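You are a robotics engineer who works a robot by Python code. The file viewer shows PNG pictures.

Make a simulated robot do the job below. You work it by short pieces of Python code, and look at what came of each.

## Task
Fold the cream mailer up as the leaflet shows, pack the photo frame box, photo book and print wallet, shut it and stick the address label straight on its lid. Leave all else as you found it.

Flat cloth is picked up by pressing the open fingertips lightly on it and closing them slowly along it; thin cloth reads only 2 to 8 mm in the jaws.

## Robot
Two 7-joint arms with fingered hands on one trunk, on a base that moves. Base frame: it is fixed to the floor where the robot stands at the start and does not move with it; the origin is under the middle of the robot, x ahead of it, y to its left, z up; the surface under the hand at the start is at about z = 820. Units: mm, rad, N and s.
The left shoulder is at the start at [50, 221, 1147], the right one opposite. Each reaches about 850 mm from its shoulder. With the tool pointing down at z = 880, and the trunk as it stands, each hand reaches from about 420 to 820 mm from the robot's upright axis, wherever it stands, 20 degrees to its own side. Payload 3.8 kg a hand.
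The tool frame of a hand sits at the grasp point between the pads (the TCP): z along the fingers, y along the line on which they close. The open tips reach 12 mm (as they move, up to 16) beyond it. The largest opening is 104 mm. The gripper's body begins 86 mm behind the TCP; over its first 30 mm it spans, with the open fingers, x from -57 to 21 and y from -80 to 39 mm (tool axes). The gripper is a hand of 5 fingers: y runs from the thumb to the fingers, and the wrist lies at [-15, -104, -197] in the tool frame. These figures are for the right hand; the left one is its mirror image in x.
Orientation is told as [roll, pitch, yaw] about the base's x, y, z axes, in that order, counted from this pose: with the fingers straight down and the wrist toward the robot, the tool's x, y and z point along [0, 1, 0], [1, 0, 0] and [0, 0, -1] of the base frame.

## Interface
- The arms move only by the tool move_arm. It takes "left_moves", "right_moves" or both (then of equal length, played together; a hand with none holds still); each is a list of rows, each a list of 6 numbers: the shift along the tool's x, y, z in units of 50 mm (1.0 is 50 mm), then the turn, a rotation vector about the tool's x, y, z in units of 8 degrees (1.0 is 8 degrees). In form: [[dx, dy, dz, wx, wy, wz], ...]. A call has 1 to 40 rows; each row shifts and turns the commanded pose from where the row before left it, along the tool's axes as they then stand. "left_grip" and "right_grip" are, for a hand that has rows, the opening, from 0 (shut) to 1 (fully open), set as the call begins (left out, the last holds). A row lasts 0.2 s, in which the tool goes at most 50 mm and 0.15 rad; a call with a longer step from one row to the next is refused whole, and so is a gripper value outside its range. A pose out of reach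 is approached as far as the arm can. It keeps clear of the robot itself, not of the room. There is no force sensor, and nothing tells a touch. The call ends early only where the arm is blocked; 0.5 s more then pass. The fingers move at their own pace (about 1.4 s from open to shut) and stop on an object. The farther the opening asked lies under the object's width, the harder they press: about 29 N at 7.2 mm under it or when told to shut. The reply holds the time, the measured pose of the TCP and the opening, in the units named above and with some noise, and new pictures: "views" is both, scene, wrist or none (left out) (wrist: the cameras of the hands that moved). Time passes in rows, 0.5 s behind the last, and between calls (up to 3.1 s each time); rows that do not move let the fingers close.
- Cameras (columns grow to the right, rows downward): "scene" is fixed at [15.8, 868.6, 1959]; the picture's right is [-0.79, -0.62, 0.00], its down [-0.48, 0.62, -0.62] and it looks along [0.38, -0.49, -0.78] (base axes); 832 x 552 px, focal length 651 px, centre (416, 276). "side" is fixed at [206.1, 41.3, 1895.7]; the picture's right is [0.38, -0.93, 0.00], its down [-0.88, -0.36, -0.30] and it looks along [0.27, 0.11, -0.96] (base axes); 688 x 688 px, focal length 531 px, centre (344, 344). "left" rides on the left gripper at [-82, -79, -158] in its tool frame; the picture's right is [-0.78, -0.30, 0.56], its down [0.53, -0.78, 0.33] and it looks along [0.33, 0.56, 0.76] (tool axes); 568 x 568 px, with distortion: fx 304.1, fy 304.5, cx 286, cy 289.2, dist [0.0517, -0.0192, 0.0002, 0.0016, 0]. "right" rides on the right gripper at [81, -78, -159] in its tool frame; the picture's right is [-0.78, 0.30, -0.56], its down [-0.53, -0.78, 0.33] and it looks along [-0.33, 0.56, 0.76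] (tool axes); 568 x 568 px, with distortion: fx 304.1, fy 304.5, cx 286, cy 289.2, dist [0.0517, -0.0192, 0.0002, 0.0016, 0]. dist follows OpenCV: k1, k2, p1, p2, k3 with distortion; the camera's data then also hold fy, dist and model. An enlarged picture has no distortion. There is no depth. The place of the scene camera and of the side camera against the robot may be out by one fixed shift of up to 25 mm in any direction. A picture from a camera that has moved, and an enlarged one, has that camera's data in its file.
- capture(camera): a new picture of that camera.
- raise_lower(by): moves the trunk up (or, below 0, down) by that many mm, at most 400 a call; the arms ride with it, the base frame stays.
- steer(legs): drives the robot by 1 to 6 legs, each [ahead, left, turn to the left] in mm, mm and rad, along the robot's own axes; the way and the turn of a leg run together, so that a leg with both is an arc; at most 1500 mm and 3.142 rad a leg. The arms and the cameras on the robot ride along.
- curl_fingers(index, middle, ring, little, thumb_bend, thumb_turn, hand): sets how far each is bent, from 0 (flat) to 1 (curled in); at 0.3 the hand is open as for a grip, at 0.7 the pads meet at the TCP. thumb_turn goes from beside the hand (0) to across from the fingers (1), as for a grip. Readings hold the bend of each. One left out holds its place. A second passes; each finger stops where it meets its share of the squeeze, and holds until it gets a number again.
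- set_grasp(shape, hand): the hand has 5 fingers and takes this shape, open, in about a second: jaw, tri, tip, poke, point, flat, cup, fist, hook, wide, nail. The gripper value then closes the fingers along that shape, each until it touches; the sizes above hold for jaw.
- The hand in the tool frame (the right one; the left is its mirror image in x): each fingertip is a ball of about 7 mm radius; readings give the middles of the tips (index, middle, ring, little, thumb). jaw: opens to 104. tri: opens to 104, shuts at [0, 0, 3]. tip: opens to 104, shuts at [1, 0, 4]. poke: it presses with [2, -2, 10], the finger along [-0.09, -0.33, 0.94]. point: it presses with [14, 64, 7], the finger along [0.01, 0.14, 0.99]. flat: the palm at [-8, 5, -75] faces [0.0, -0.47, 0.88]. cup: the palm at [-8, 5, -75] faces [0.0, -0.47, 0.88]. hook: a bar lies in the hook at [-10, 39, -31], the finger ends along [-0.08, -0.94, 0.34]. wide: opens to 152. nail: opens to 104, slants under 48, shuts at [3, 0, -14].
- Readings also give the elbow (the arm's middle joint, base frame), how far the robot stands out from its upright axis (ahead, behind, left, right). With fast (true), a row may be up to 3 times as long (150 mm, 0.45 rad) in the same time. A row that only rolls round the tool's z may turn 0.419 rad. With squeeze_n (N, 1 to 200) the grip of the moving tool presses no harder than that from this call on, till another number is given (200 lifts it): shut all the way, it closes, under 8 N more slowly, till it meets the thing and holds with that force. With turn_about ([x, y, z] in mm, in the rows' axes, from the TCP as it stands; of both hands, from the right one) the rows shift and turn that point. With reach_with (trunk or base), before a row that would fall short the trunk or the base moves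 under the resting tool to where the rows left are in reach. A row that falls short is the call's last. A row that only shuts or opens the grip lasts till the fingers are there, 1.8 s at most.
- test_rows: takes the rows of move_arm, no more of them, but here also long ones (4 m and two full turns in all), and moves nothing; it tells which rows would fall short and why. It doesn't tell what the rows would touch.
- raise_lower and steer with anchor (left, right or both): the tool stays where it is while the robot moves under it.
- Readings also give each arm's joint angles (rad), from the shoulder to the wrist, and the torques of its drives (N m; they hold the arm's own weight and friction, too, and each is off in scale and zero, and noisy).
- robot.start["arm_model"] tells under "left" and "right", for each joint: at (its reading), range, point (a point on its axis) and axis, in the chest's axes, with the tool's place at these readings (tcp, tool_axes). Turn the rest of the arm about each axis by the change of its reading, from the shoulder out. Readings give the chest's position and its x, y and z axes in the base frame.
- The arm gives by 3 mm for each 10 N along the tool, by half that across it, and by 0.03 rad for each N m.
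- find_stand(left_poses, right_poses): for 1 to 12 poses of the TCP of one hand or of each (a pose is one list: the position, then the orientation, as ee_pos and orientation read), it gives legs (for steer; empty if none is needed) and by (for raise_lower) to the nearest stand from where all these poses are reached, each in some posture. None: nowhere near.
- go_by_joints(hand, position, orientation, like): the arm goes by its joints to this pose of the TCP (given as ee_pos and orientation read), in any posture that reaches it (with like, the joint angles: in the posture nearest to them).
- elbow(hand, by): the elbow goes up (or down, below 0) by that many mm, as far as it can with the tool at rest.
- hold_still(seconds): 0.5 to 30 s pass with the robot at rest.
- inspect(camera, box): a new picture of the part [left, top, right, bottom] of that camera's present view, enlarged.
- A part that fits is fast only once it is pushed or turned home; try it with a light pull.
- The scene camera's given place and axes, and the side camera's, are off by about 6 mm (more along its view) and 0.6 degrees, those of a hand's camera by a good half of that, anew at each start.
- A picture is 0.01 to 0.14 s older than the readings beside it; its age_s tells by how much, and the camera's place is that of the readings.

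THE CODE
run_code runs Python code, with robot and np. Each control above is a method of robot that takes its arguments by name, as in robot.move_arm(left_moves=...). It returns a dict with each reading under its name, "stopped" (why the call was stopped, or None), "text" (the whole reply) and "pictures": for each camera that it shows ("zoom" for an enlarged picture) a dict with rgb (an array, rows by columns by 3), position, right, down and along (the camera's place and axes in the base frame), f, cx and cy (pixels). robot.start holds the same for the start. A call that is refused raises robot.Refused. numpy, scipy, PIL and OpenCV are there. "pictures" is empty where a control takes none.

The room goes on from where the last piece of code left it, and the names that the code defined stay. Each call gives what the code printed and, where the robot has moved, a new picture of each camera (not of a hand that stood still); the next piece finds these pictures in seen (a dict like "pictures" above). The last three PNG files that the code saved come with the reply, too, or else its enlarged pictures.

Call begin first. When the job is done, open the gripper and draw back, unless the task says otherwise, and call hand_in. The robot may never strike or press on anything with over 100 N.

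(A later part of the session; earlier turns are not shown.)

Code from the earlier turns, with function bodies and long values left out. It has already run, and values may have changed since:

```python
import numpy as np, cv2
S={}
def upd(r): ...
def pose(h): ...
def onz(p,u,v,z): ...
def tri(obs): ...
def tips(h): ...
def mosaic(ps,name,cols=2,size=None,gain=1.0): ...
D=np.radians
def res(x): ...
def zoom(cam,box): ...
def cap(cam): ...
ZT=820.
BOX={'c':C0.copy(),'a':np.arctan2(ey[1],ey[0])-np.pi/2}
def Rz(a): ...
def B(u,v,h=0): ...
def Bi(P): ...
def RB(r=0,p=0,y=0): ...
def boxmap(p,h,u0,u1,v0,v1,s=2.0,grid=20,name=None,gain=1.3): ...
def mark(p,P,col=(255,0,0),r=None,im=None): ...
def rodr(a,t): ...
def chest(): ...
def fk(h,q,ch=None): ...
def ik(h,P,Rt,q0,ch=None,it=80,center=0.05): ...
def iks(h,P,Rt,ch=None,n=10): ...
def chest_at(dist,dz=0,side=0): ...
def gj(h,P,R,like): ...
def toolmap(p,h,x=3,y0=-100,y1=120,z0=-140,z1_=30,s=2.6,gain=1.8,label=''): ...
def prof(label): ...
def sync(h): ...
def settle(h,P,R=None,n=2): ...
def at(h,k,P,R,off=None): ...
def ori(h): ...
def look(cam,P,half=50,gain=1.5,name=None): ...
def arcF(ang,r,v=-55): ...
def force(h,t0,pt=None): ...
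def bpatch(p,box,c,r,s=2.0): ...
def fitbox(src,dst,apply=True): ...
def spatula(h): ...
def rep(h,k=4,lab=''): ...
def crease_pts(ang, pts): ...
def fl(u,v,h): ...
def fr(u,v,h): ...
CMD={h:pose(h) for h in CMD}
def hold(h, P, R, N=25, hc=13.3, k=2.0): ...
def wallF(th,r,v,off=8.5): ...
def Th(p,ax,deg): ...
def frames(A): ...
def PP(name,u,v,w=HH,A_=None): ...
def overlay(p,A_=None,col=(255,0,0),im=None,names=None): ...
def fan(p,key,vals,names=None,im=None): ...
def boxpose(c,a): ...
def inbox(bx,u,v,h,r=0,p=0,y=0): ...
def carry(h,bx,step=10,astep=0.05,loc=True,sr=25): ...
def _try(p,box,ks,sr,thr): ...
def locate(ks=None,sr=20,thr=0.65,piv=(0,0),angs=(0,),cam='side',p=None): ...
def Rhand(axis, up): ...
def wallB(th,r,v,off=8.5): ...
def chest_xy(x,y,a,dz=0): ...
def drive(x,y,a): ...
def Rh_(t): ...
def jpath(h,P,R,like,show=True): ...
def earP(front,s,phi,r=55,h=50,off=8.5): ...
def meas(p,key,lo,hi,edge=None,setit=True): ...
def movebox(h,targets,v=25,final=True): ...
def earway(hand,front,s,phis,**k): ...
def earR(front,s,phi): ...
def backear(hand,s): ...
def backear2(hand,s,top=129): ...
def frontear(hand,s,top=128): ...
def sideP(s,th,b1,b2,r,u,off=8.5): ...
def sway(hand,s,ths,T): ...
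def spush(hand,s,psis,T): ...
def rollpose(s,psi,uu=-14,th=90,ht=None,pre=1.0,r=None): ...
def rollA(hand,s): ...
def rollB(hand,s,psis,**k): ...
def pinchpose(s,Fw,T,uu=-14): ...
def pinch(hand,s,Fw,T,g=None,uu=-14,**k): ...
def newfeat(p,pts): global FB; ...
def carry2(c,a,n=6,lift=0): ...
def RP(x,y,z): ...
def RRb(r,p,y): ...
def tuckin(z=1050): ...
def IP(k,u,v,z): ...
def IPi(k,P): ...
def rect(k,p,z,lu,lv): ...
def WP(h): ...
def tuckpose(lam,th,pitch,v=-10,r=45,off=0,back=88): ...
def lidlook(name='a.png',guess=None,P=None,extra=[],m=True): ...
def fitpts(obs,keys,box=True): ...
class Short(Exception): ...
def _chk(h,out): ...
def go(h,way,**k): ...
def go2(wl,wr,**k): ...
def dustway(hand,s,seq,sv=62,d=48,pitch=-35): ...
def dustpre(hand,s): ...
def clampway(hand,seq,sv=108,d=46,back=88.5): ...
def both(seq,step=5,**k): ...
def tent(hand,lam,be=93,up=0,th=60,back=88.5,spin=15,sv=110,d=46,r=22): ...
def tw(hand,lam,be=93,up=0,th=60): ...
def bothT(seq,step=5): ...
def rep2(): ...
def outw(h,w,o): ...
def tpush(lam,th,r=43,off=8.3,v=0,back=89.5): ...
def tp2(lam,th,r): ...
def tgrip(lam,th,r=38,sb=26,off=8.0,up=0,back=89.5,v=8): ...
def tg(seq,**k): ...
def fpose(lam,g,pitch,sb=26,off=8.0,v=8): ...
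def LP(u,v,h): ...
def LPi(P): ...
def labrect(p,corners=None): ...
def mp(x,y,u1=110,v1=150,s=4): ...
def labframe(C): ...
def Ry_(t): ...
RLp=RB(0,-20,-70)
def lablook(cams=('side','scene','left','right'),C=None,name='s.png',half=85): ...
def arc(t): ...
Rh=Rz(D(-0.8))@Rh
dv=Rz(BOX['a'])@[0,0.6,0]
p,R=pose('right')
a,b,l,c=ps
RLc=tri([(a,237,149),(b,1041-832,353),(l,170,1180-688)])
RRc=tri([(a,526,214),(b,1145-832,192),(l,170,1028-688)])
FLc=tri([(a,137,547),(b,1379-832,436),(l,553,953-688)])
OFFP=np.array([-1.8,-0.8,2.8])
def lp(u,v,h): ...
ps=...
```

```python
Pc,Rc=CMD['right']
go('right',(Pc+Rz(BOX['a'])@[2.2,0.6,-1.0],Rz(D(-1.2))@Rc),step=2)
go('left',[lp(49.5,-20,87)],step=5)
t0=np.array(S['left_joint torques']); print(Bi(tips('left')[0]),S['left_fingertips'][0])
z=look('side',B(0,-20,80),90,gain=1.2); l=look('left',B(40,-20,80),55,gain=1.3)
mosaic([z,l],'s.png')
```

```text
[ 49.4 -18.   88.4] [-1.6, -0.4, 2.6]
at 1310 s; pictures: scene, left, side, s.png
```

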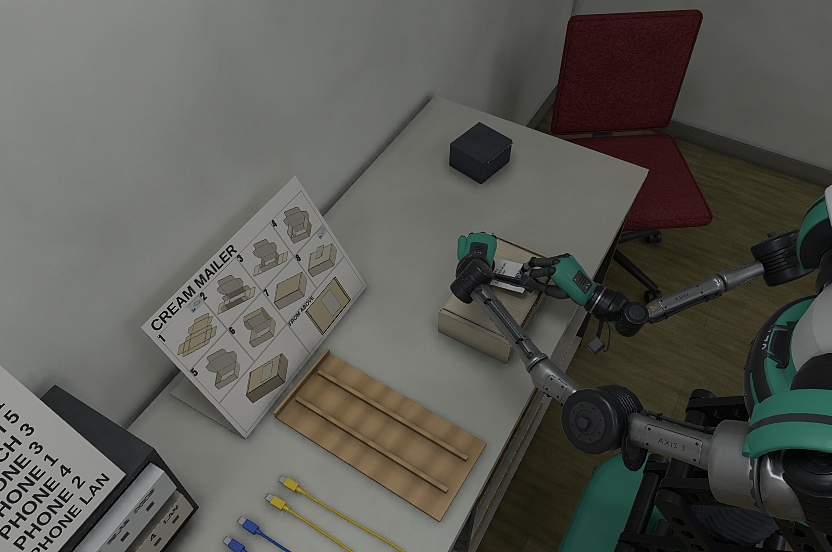

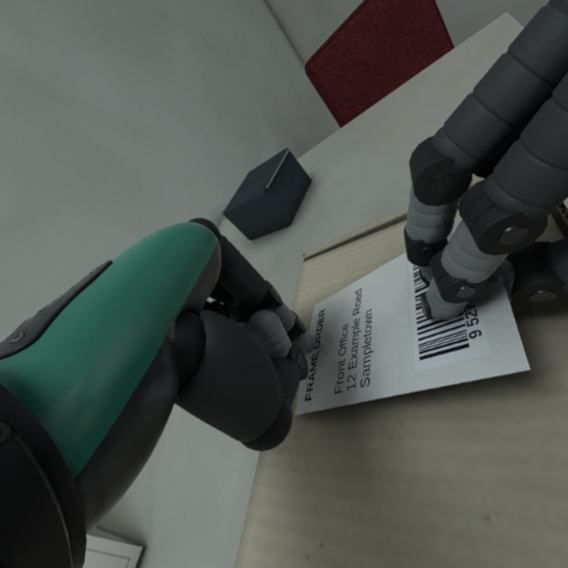

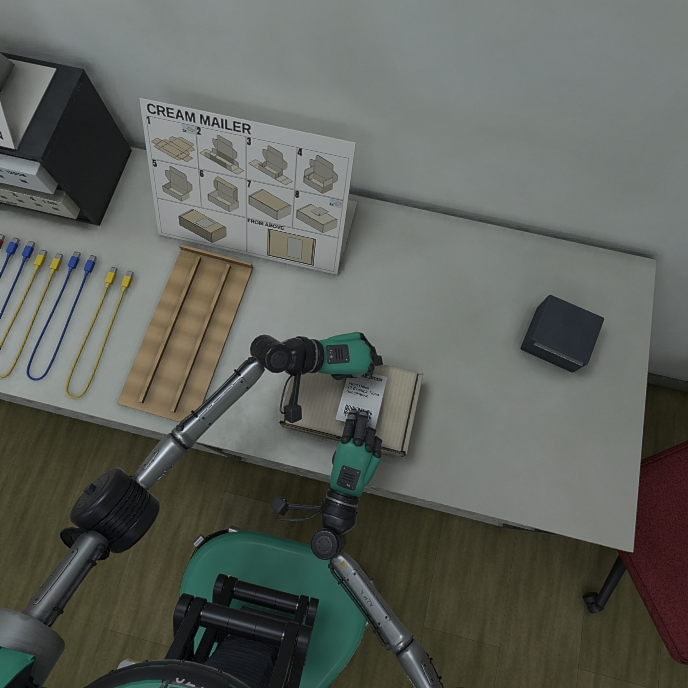

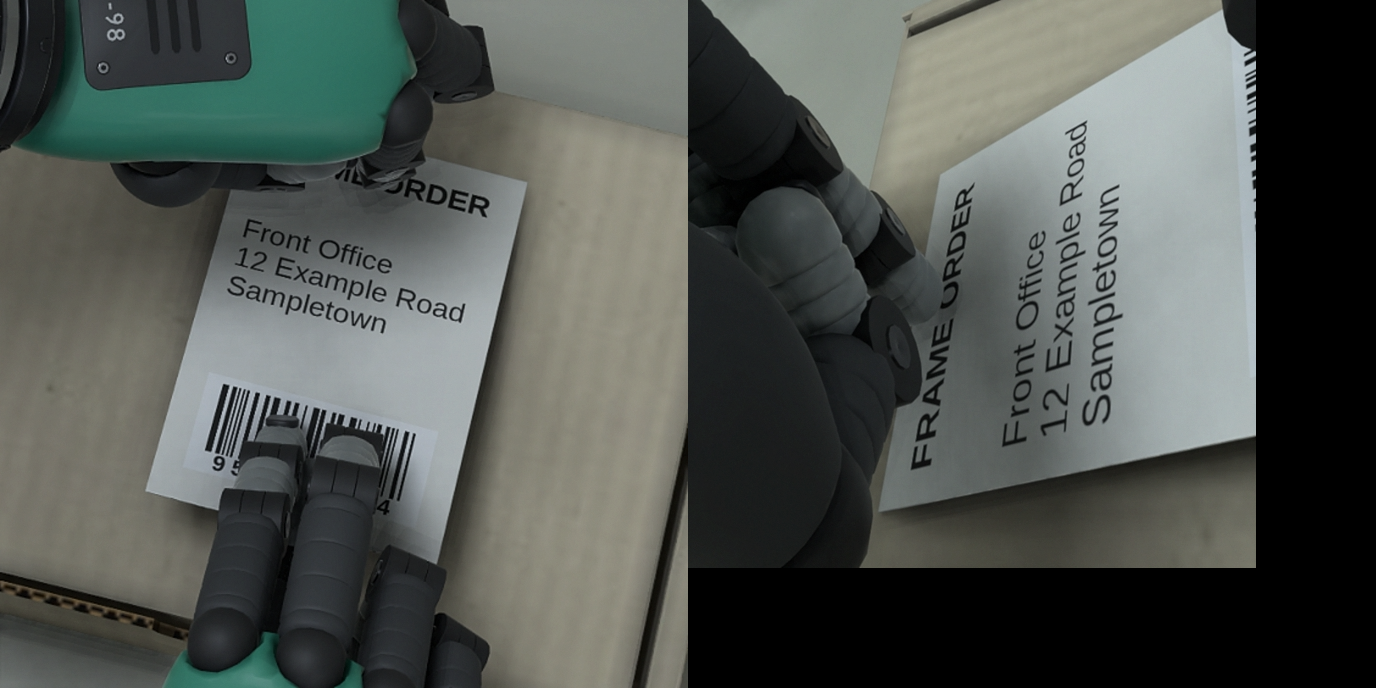

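```python
print('RR',Bi(onz(z,527,182,ZT+73.3)),'FL',Bi(onz(z,146,490,ZT+100.7)),'RL',Bi(onz(l,879-688,511,ZT+73.3)),'RR',Bi(onz(l,940-688,175,ZT+73.3)))
print('left edge', Bi(onz(z,229,197,ZT+77)), 'right edge',Bi(onz(z,438,561,ZT+100.7)))
for h in (83.5,81.5,80):
    go('left',[lp(50,-21,h)],step=2)
    print(h,Bi(tips('left')[0]),Bi(pose('left')[0]),S['left_fingertips'][0],S['left_bend'],np.round(force('left',t0),1))
z=look('side',B(0,-20,80),90,gain=1.2); l=look('left',B(40,-20,80),55,gain=1.3)
mosaic([z,l],'s.png')
```

```text
RR [ 56.  -57.7  73.3] FL [-52.7  19.8 100.7] RL [60.  19.4 73.3] RR [ 58.9 -57.2  73.3]
left edge [32.1 18.6 77. ] right edge [-52.6 -56.3 100.7]
83.5 [ 51.4 -20.1  84.9] [ 52.7 -19.1  87.5] [-1.6, -0.4, 2.6] [0.71, 0.93, 0.95, 0.96, 1.0, 1.0] [ 0.3  0.  -0.8]
81.5 [ 52.1 -21.   85.4] [ 52.9 -18.7  87.4] [-1.6, 1.1, 2.5] [0.71, 0.93, 0.95, 0.96, 1.0, 1.0] [-0.7 -0.1 -2.9]
80 [ 52.1 -21.   85. ] [ 53.  -18.6  87. ] [-1.6, 1.1, 2.5] [0.71, 0.93, 0.95, 0.96, 1.0, 1.0] [ 1.  -1.7 -6.8]
at 1312 s; pictures: scene, left, side, s.png
```

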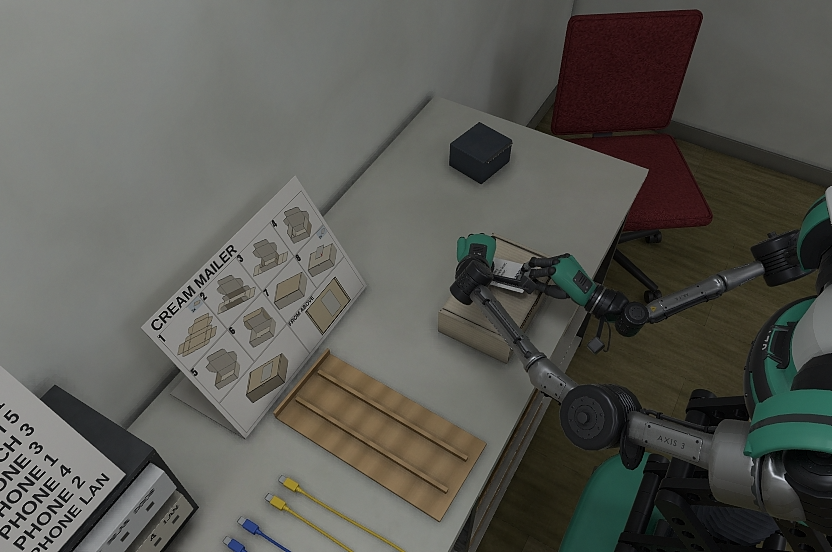

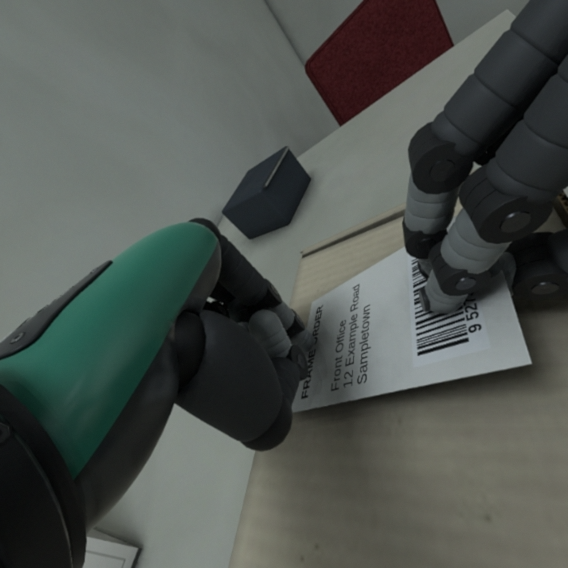

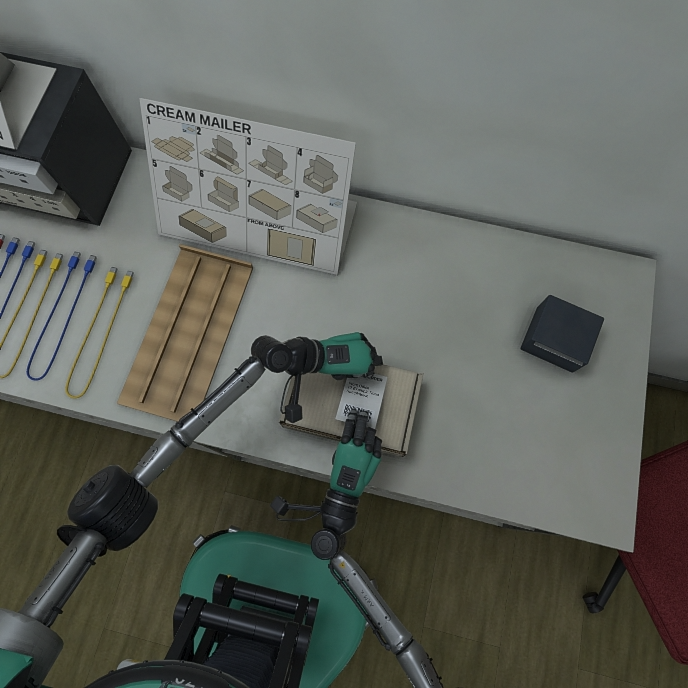

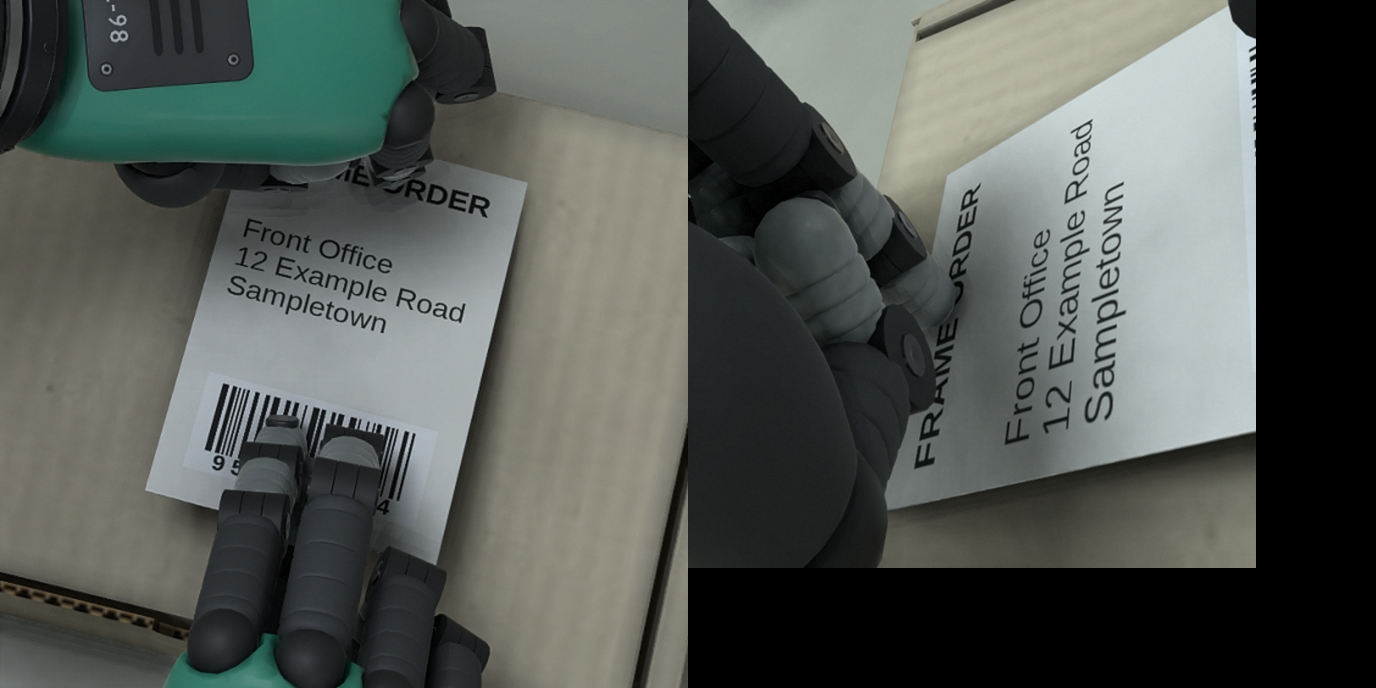

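```python
Pc,Rc=CMD['right']
go('right',(Pc+Rz(BOX['a'])@[0,-0.7,0],Rz(D(0.6))@Rc),step=2)
upd(robot.curl_fingers(index=0.55,middle=0.55,hand='right'))
print(S['right_bend'],[Bi(t) for t in tips('right')])
z=look('side',B(0,-20,80),90,gain=1.2); l=look('left',B(-10,-20,85),70,gain=1.3); c=look('right',B(-30,-20,90),60,gain=1.6)
mosaic([z,l,c],'s.png',cols=3)
```

```text
[0.58, 0.61, 1.0, 1.0, 0.72, 1.0] [array([-25. , -11.8, 112.8]), array([-26.6, -28.9, 117.5]), array([-100.7,  -45.7,  130.1]), array([-105.5,  -56.9,  132. ]), array([-40.4, -21.9,  96.8])]
at 1313 s; pictures: scene, right, side
```

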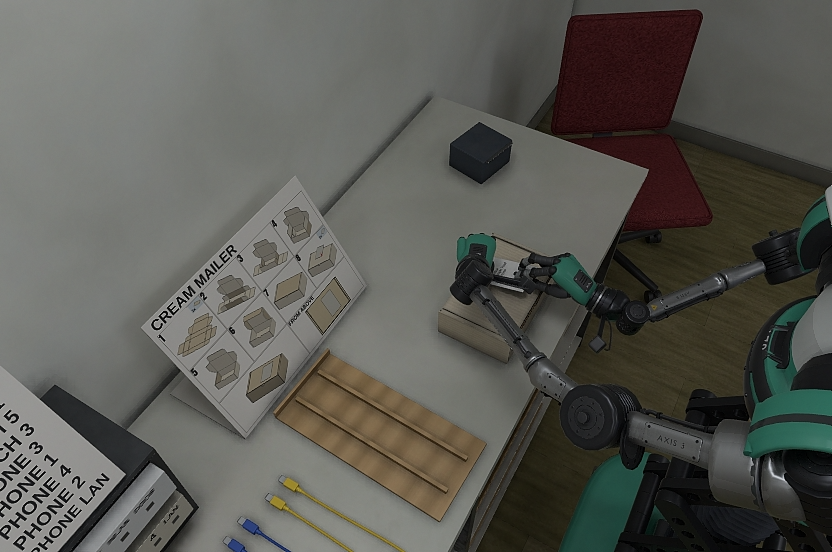

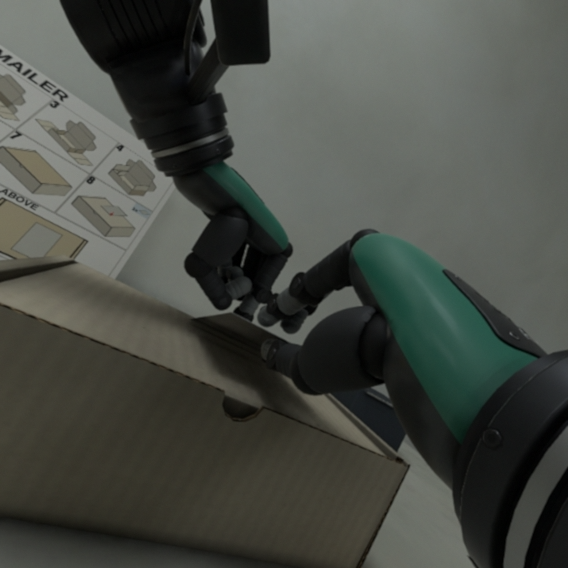

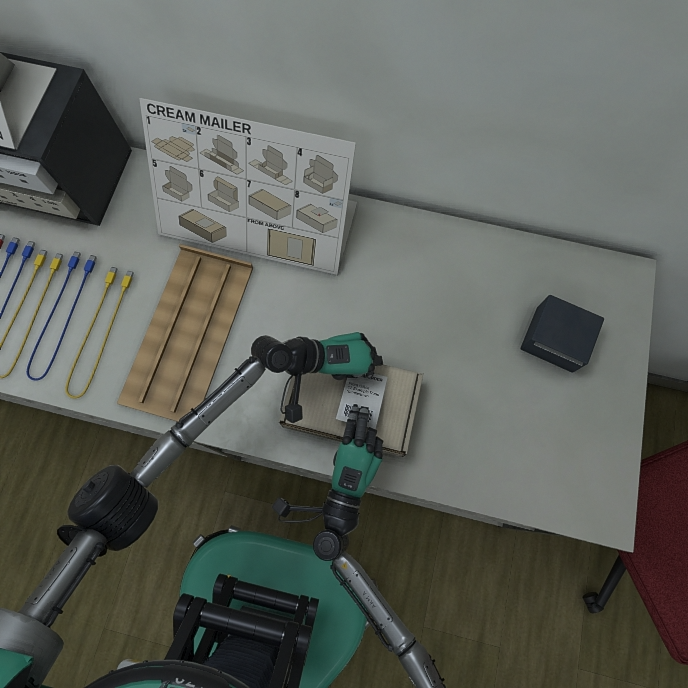

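```python
mosaic([z,l,c],'s.png',cols=2)
print(S['right_bend'])
```

```text
[0.58, 0.61, 1.0, 1.0, 0.72, 1.0]
at 1313 s; pictures: s.png
```

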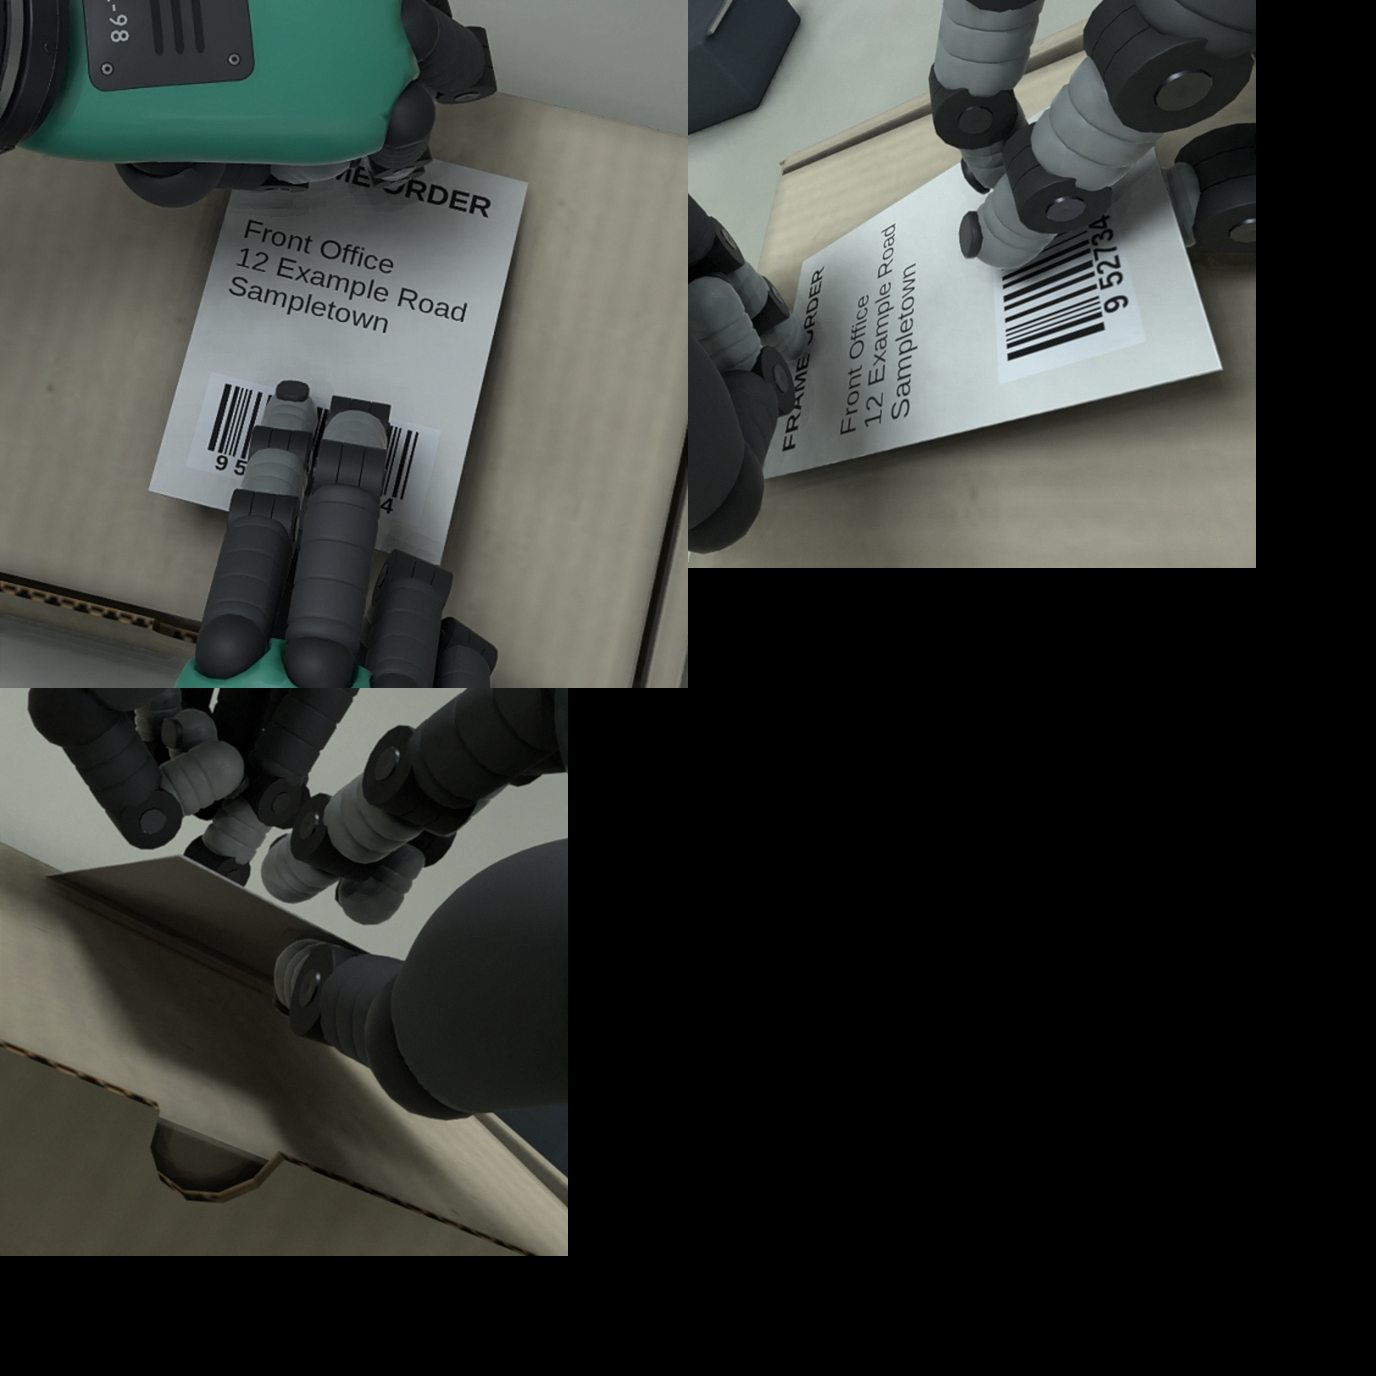

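```python
Pc,Rc=CMD['right']
go('right',(Pc+Rz(BOX['a'])@[-50,0,2],Rc),step=15)
print(S['right_bend'],Bi(tips('left')[0]),np.round(force('left',t0),1))
z=look('side',B(0,-20,80),90,gain=1.2); l=look('left',B(-10,-20,80),80,gain=1.3); c=look('right',B(-10,-20,75),70,gain=1.6)
mosaic([z,l,c],'s.png',cols=2)
```

```text
[0.53, 0.55, 1.0, 1.0, 0.73, 1.0] [ 49.9 -21.   82.2] [ 0.  -0.1 -4.3]
at 1315 s; pictures: scene, right, side, s.png
```

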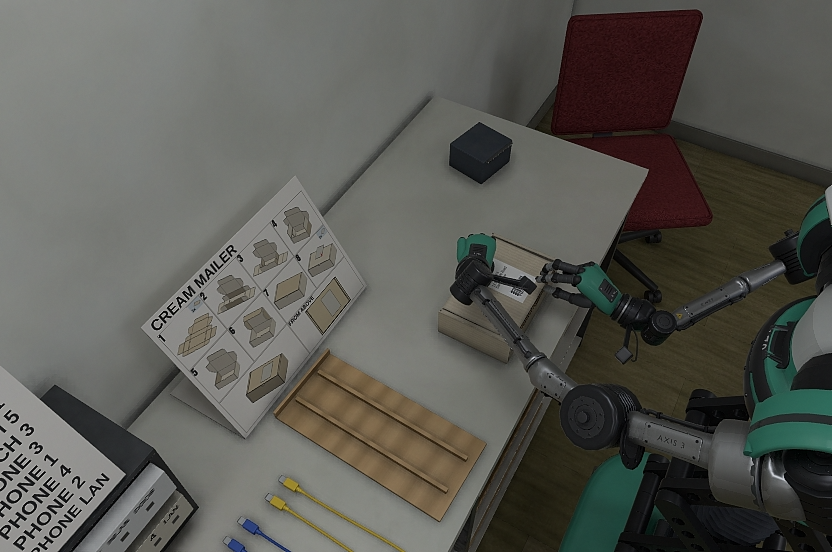

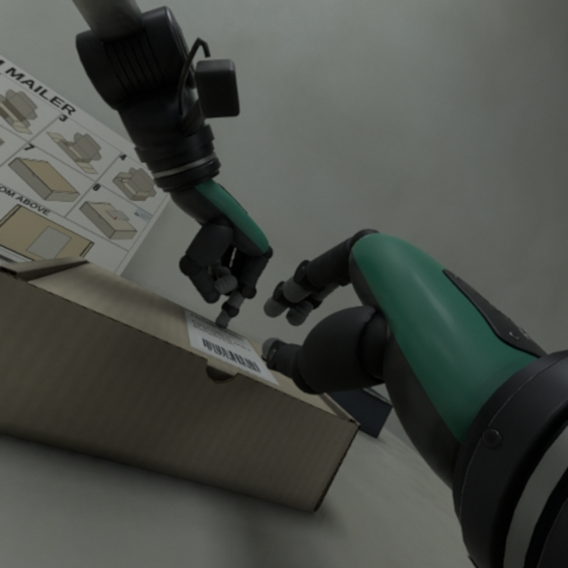

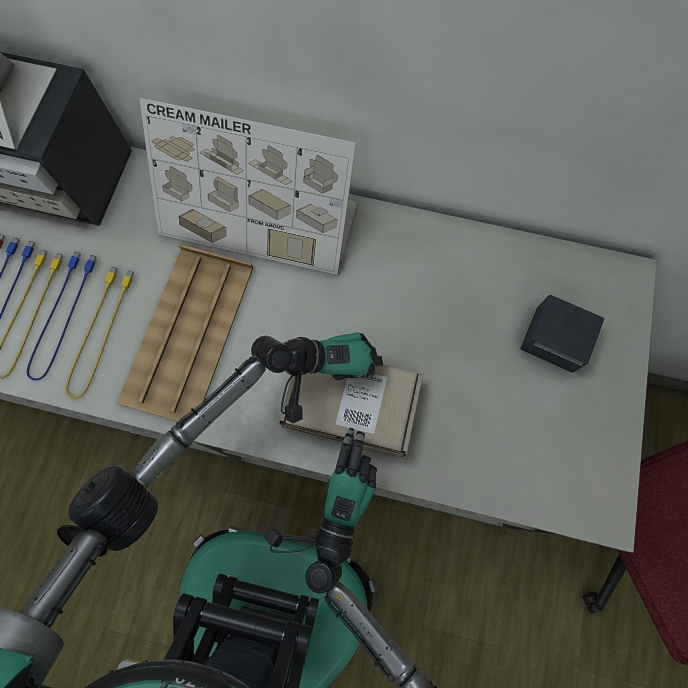

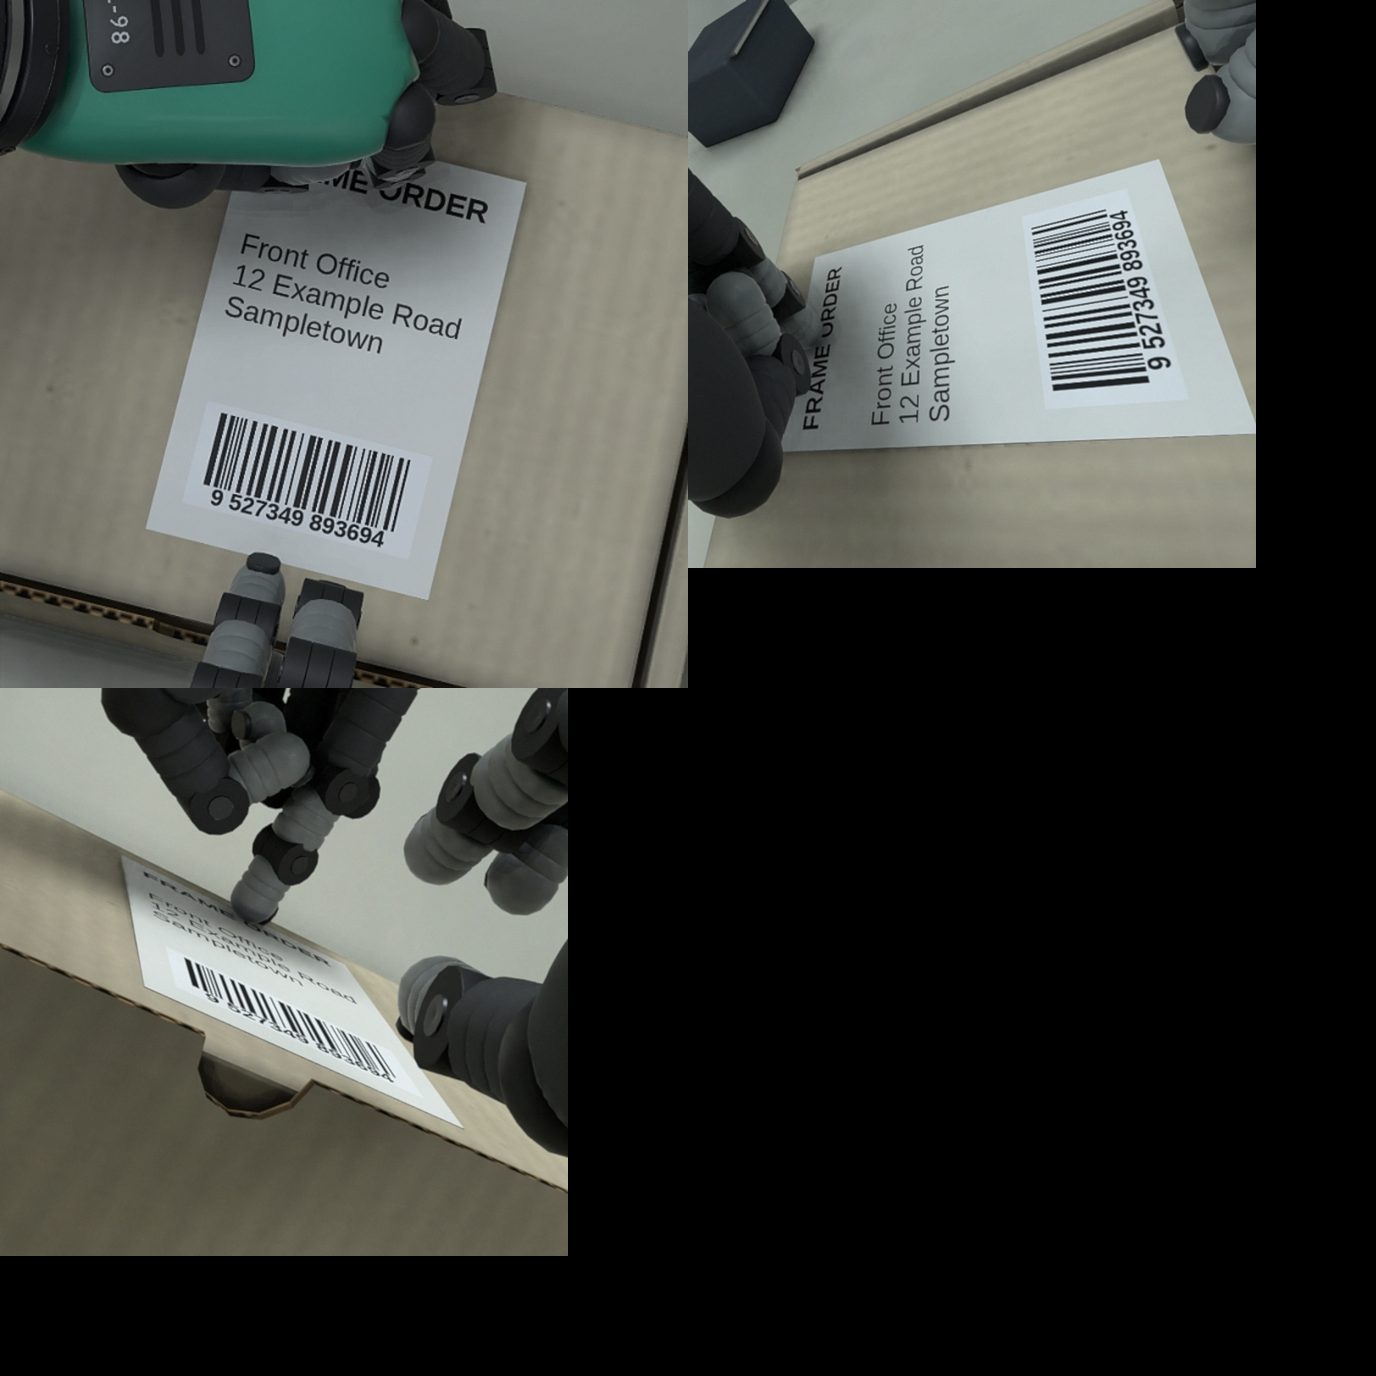

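```python
print('RR',Bi(onz(z,526,182,ZT+74.4)),'FL',Bi(onz(z,146,529,ZT+73)),'FR',Bi(onz(z,429,600,ZT+73)))
Pc,Rc=CMD['right']
go('right',[(Pc+Rz(BOX['a'])@[-20,-10,30],Rc),(B(-110,-170,170),Rc)],step=25)
go('left',[lp(50,-21,100)],step=8)
t0=np.array(S['left_joint torques'])
z=look('side',B(0,0,73),170,gain=1)
m=boxmap(z,74,-110,110,-150,150,s=4,grid=20,name='m.png',gain=1.2)
```

```text
RR [ 55.6 -57.4  74.4] FL [-58.4  18.8  73. ] FR [-58.8 -57.   73. ]
at 1318 s; pictures: scene, right, left, side, m.png
```

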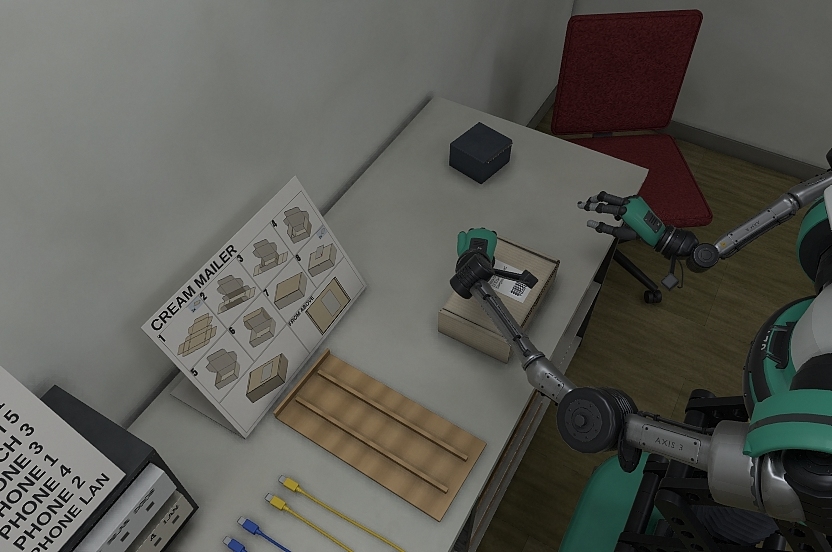

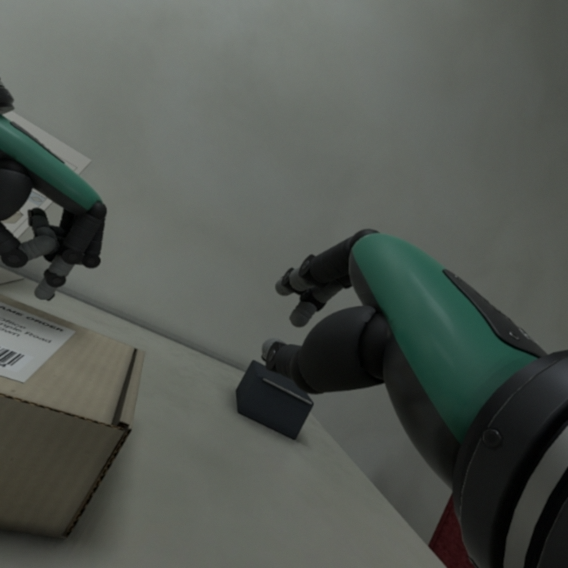

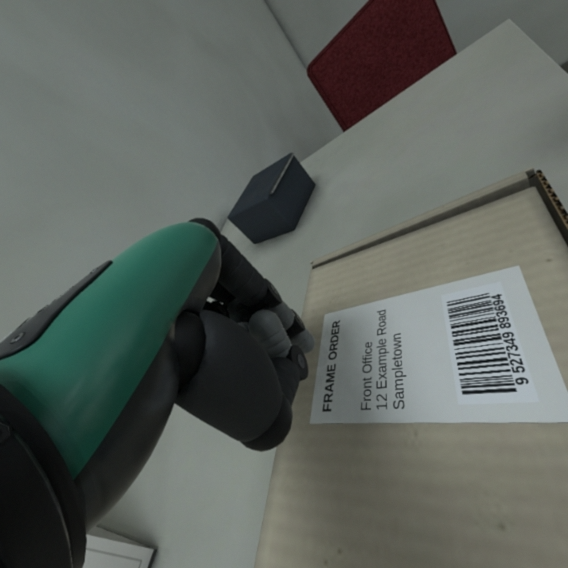

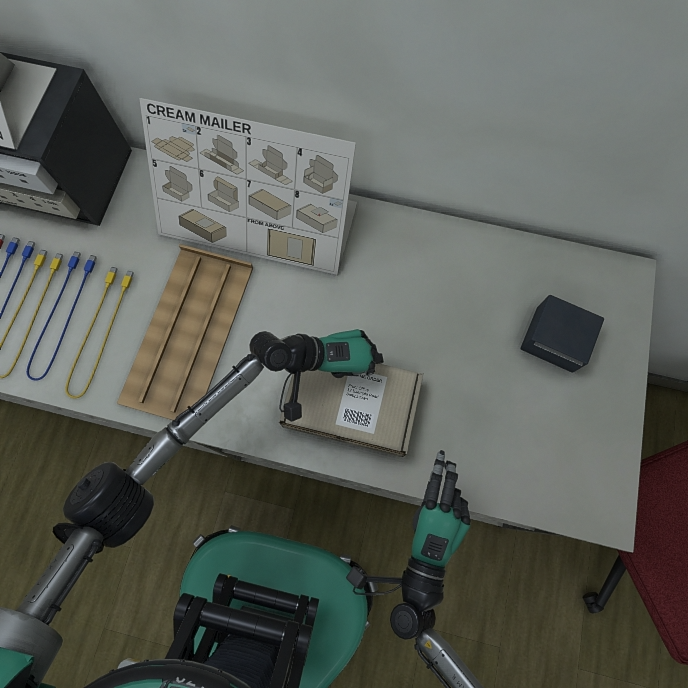

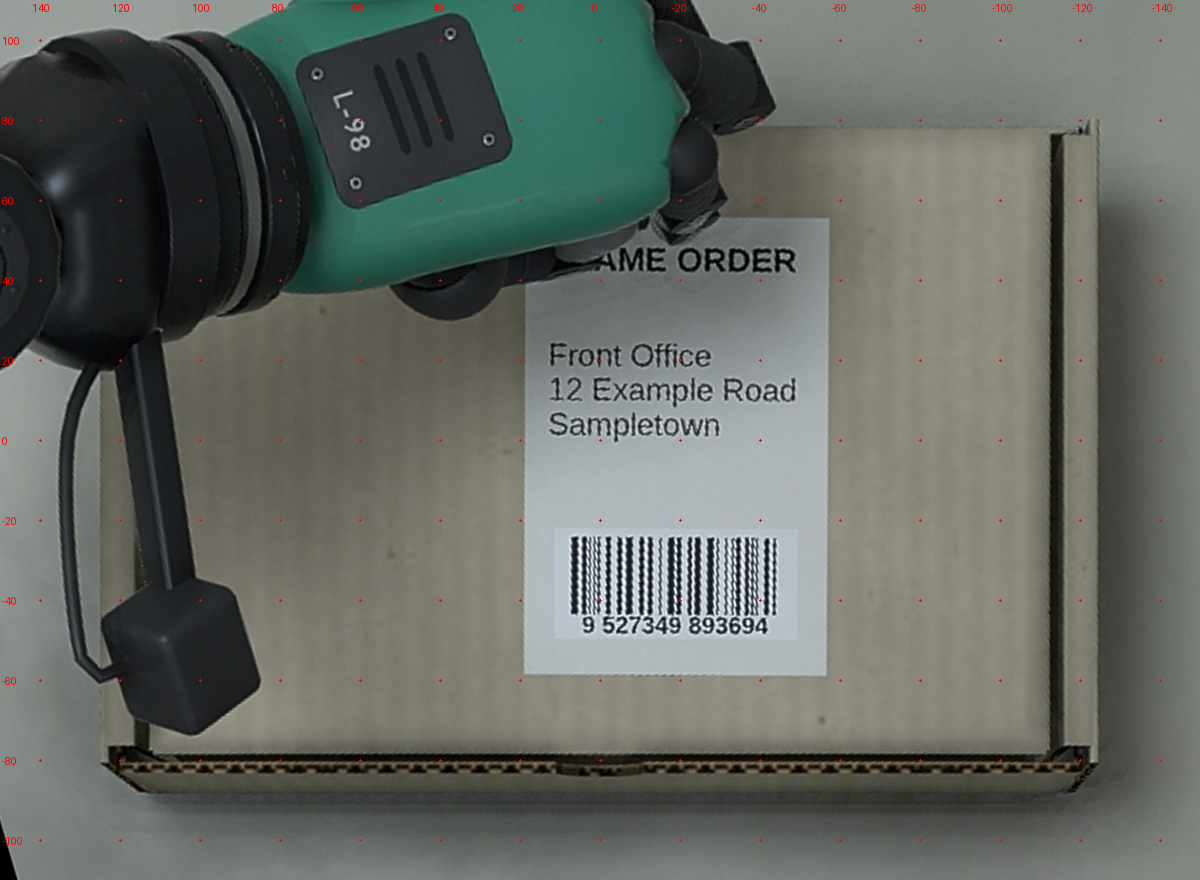

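```python
def dab(u,v,extra=0):
    hc=77.5+u*(1.5/45)-extra
    go('left',[lp(u,v,96),lp(u,v,88)],step=25); t0=np.array(S['left_joint torques'])
    go('left',[lp(u,v,hc)],step=4,hold=4)
    print((u,v),Bi(tips('left')[0]),np.round(force('left',t0),1))
    go('left',[lp(u,v,96)],step=8)
for u,v in [(-1,-19),(44,8),(44,-46),(-1,-47),(-1,9)]: dab(u,v)
l=look('left',B(-10,-20,75),90,gain=1.3); c=look('right',B(-20,-20,70),110,gain=1.6)
mosaic([l,c],'s.png')
```

```text
(-1, -19) [ -1.5 -18.2  79.5] [-0.  -1.7 -4.9]
(44, 8) [44.5  9.3 81.8] [-1.2  0.8 -3.7]
(44, -46) [ 45.1 -44.4  83.3] [-0.8  0.8 -1.9]
(-1, -47) [  0.5 -47.6  80.4] [ 0.9 -0.1 -3.6]
(-1, 9) [-1.1  9.4 80.9] [-0.  -0.4 -3.9]
at 1338 s; pictures: scene, right, left, side, s.png
```

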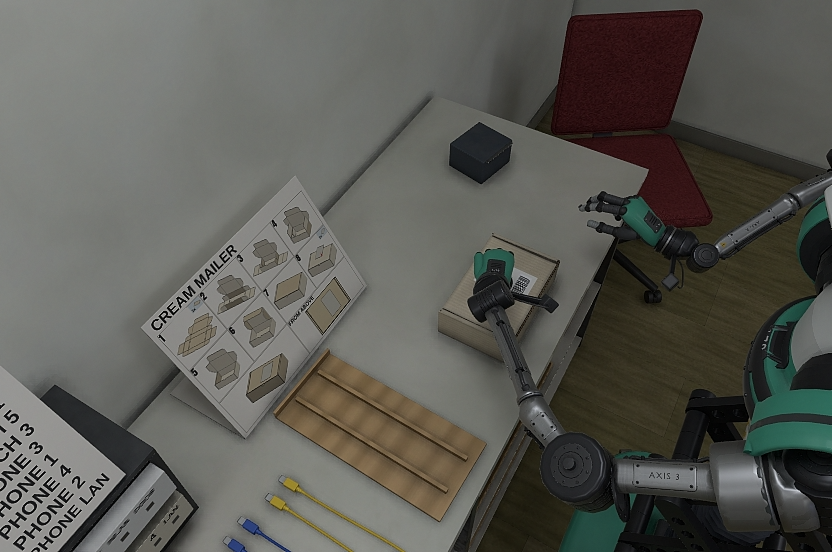

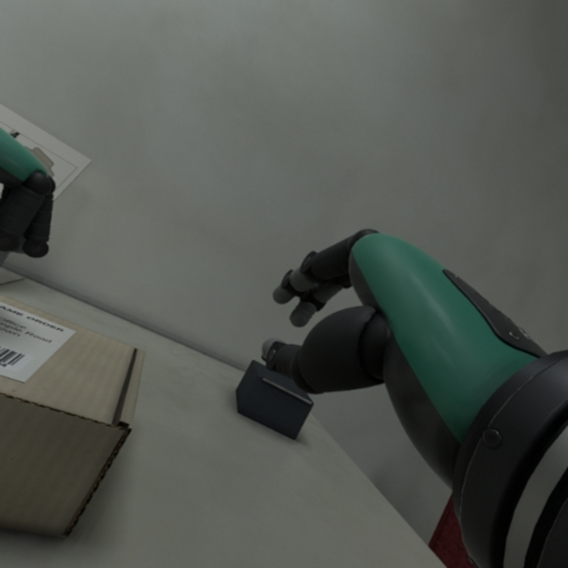

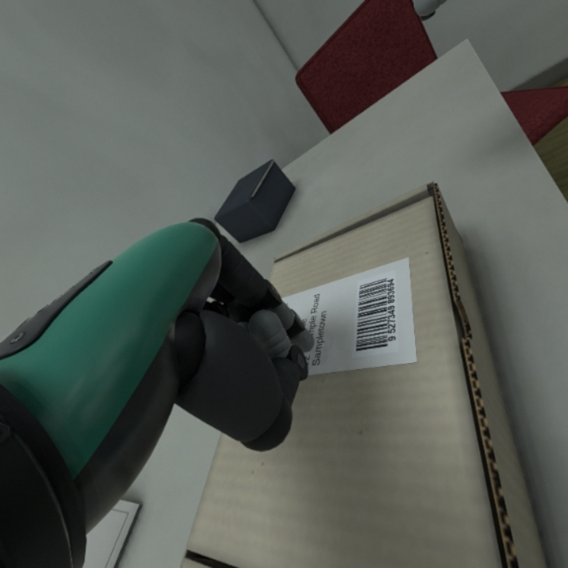

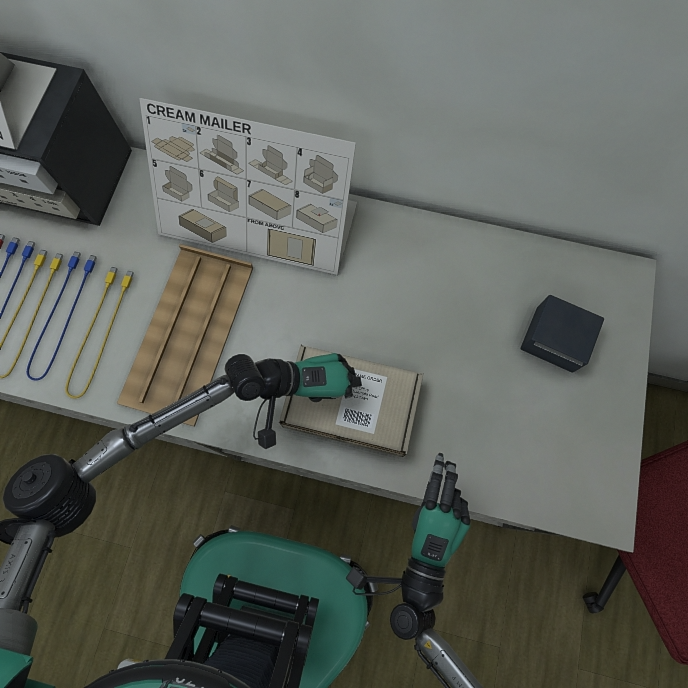

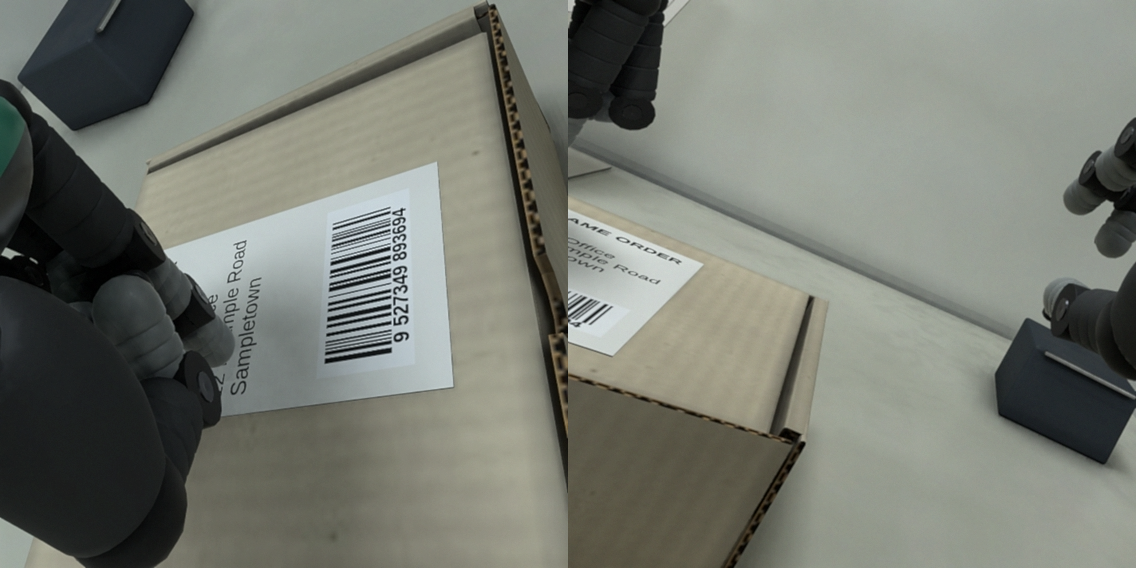

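```python
for u,v,e in [(-46,8,1),(-46,-46,1),(-30,-19,2),(-1,-19,3.5),(44,-46,2.5),(44,8,2)]: dab(u,v,e)
go('left',[lp(40,60,130),lp(30,190,160)],step=30)
z=look('side',B(0,0,73),170,gain=1)
m=boxmap(z,74,-110,110,-150,150,s=4,grid=20,name='m.png',gain=1.2)
```

```text
(-46, 8) [-45.    8.5  80.1] [-0.1 -0.6 -6.5]
(-46, -46) [-45.7 -44.9  79.2] [-1.5  0.4 -4.1]
(-30, -19) [-29.9 -18.7  79.2] [-0.1 -0.1 -7.2]
(-1, -19) [  0.2 -18.5  80.3] [-1.3  1.2 -8. ]
(44, -46) [ 44.9 -46.9  81.9] [-2.  -1.7 -8.6]
(44, 8) [44.2  8.  81. ] [ 0.1 -1.8 -4.4]
at 1362 s; pictures: scene, left, side, m.png
```

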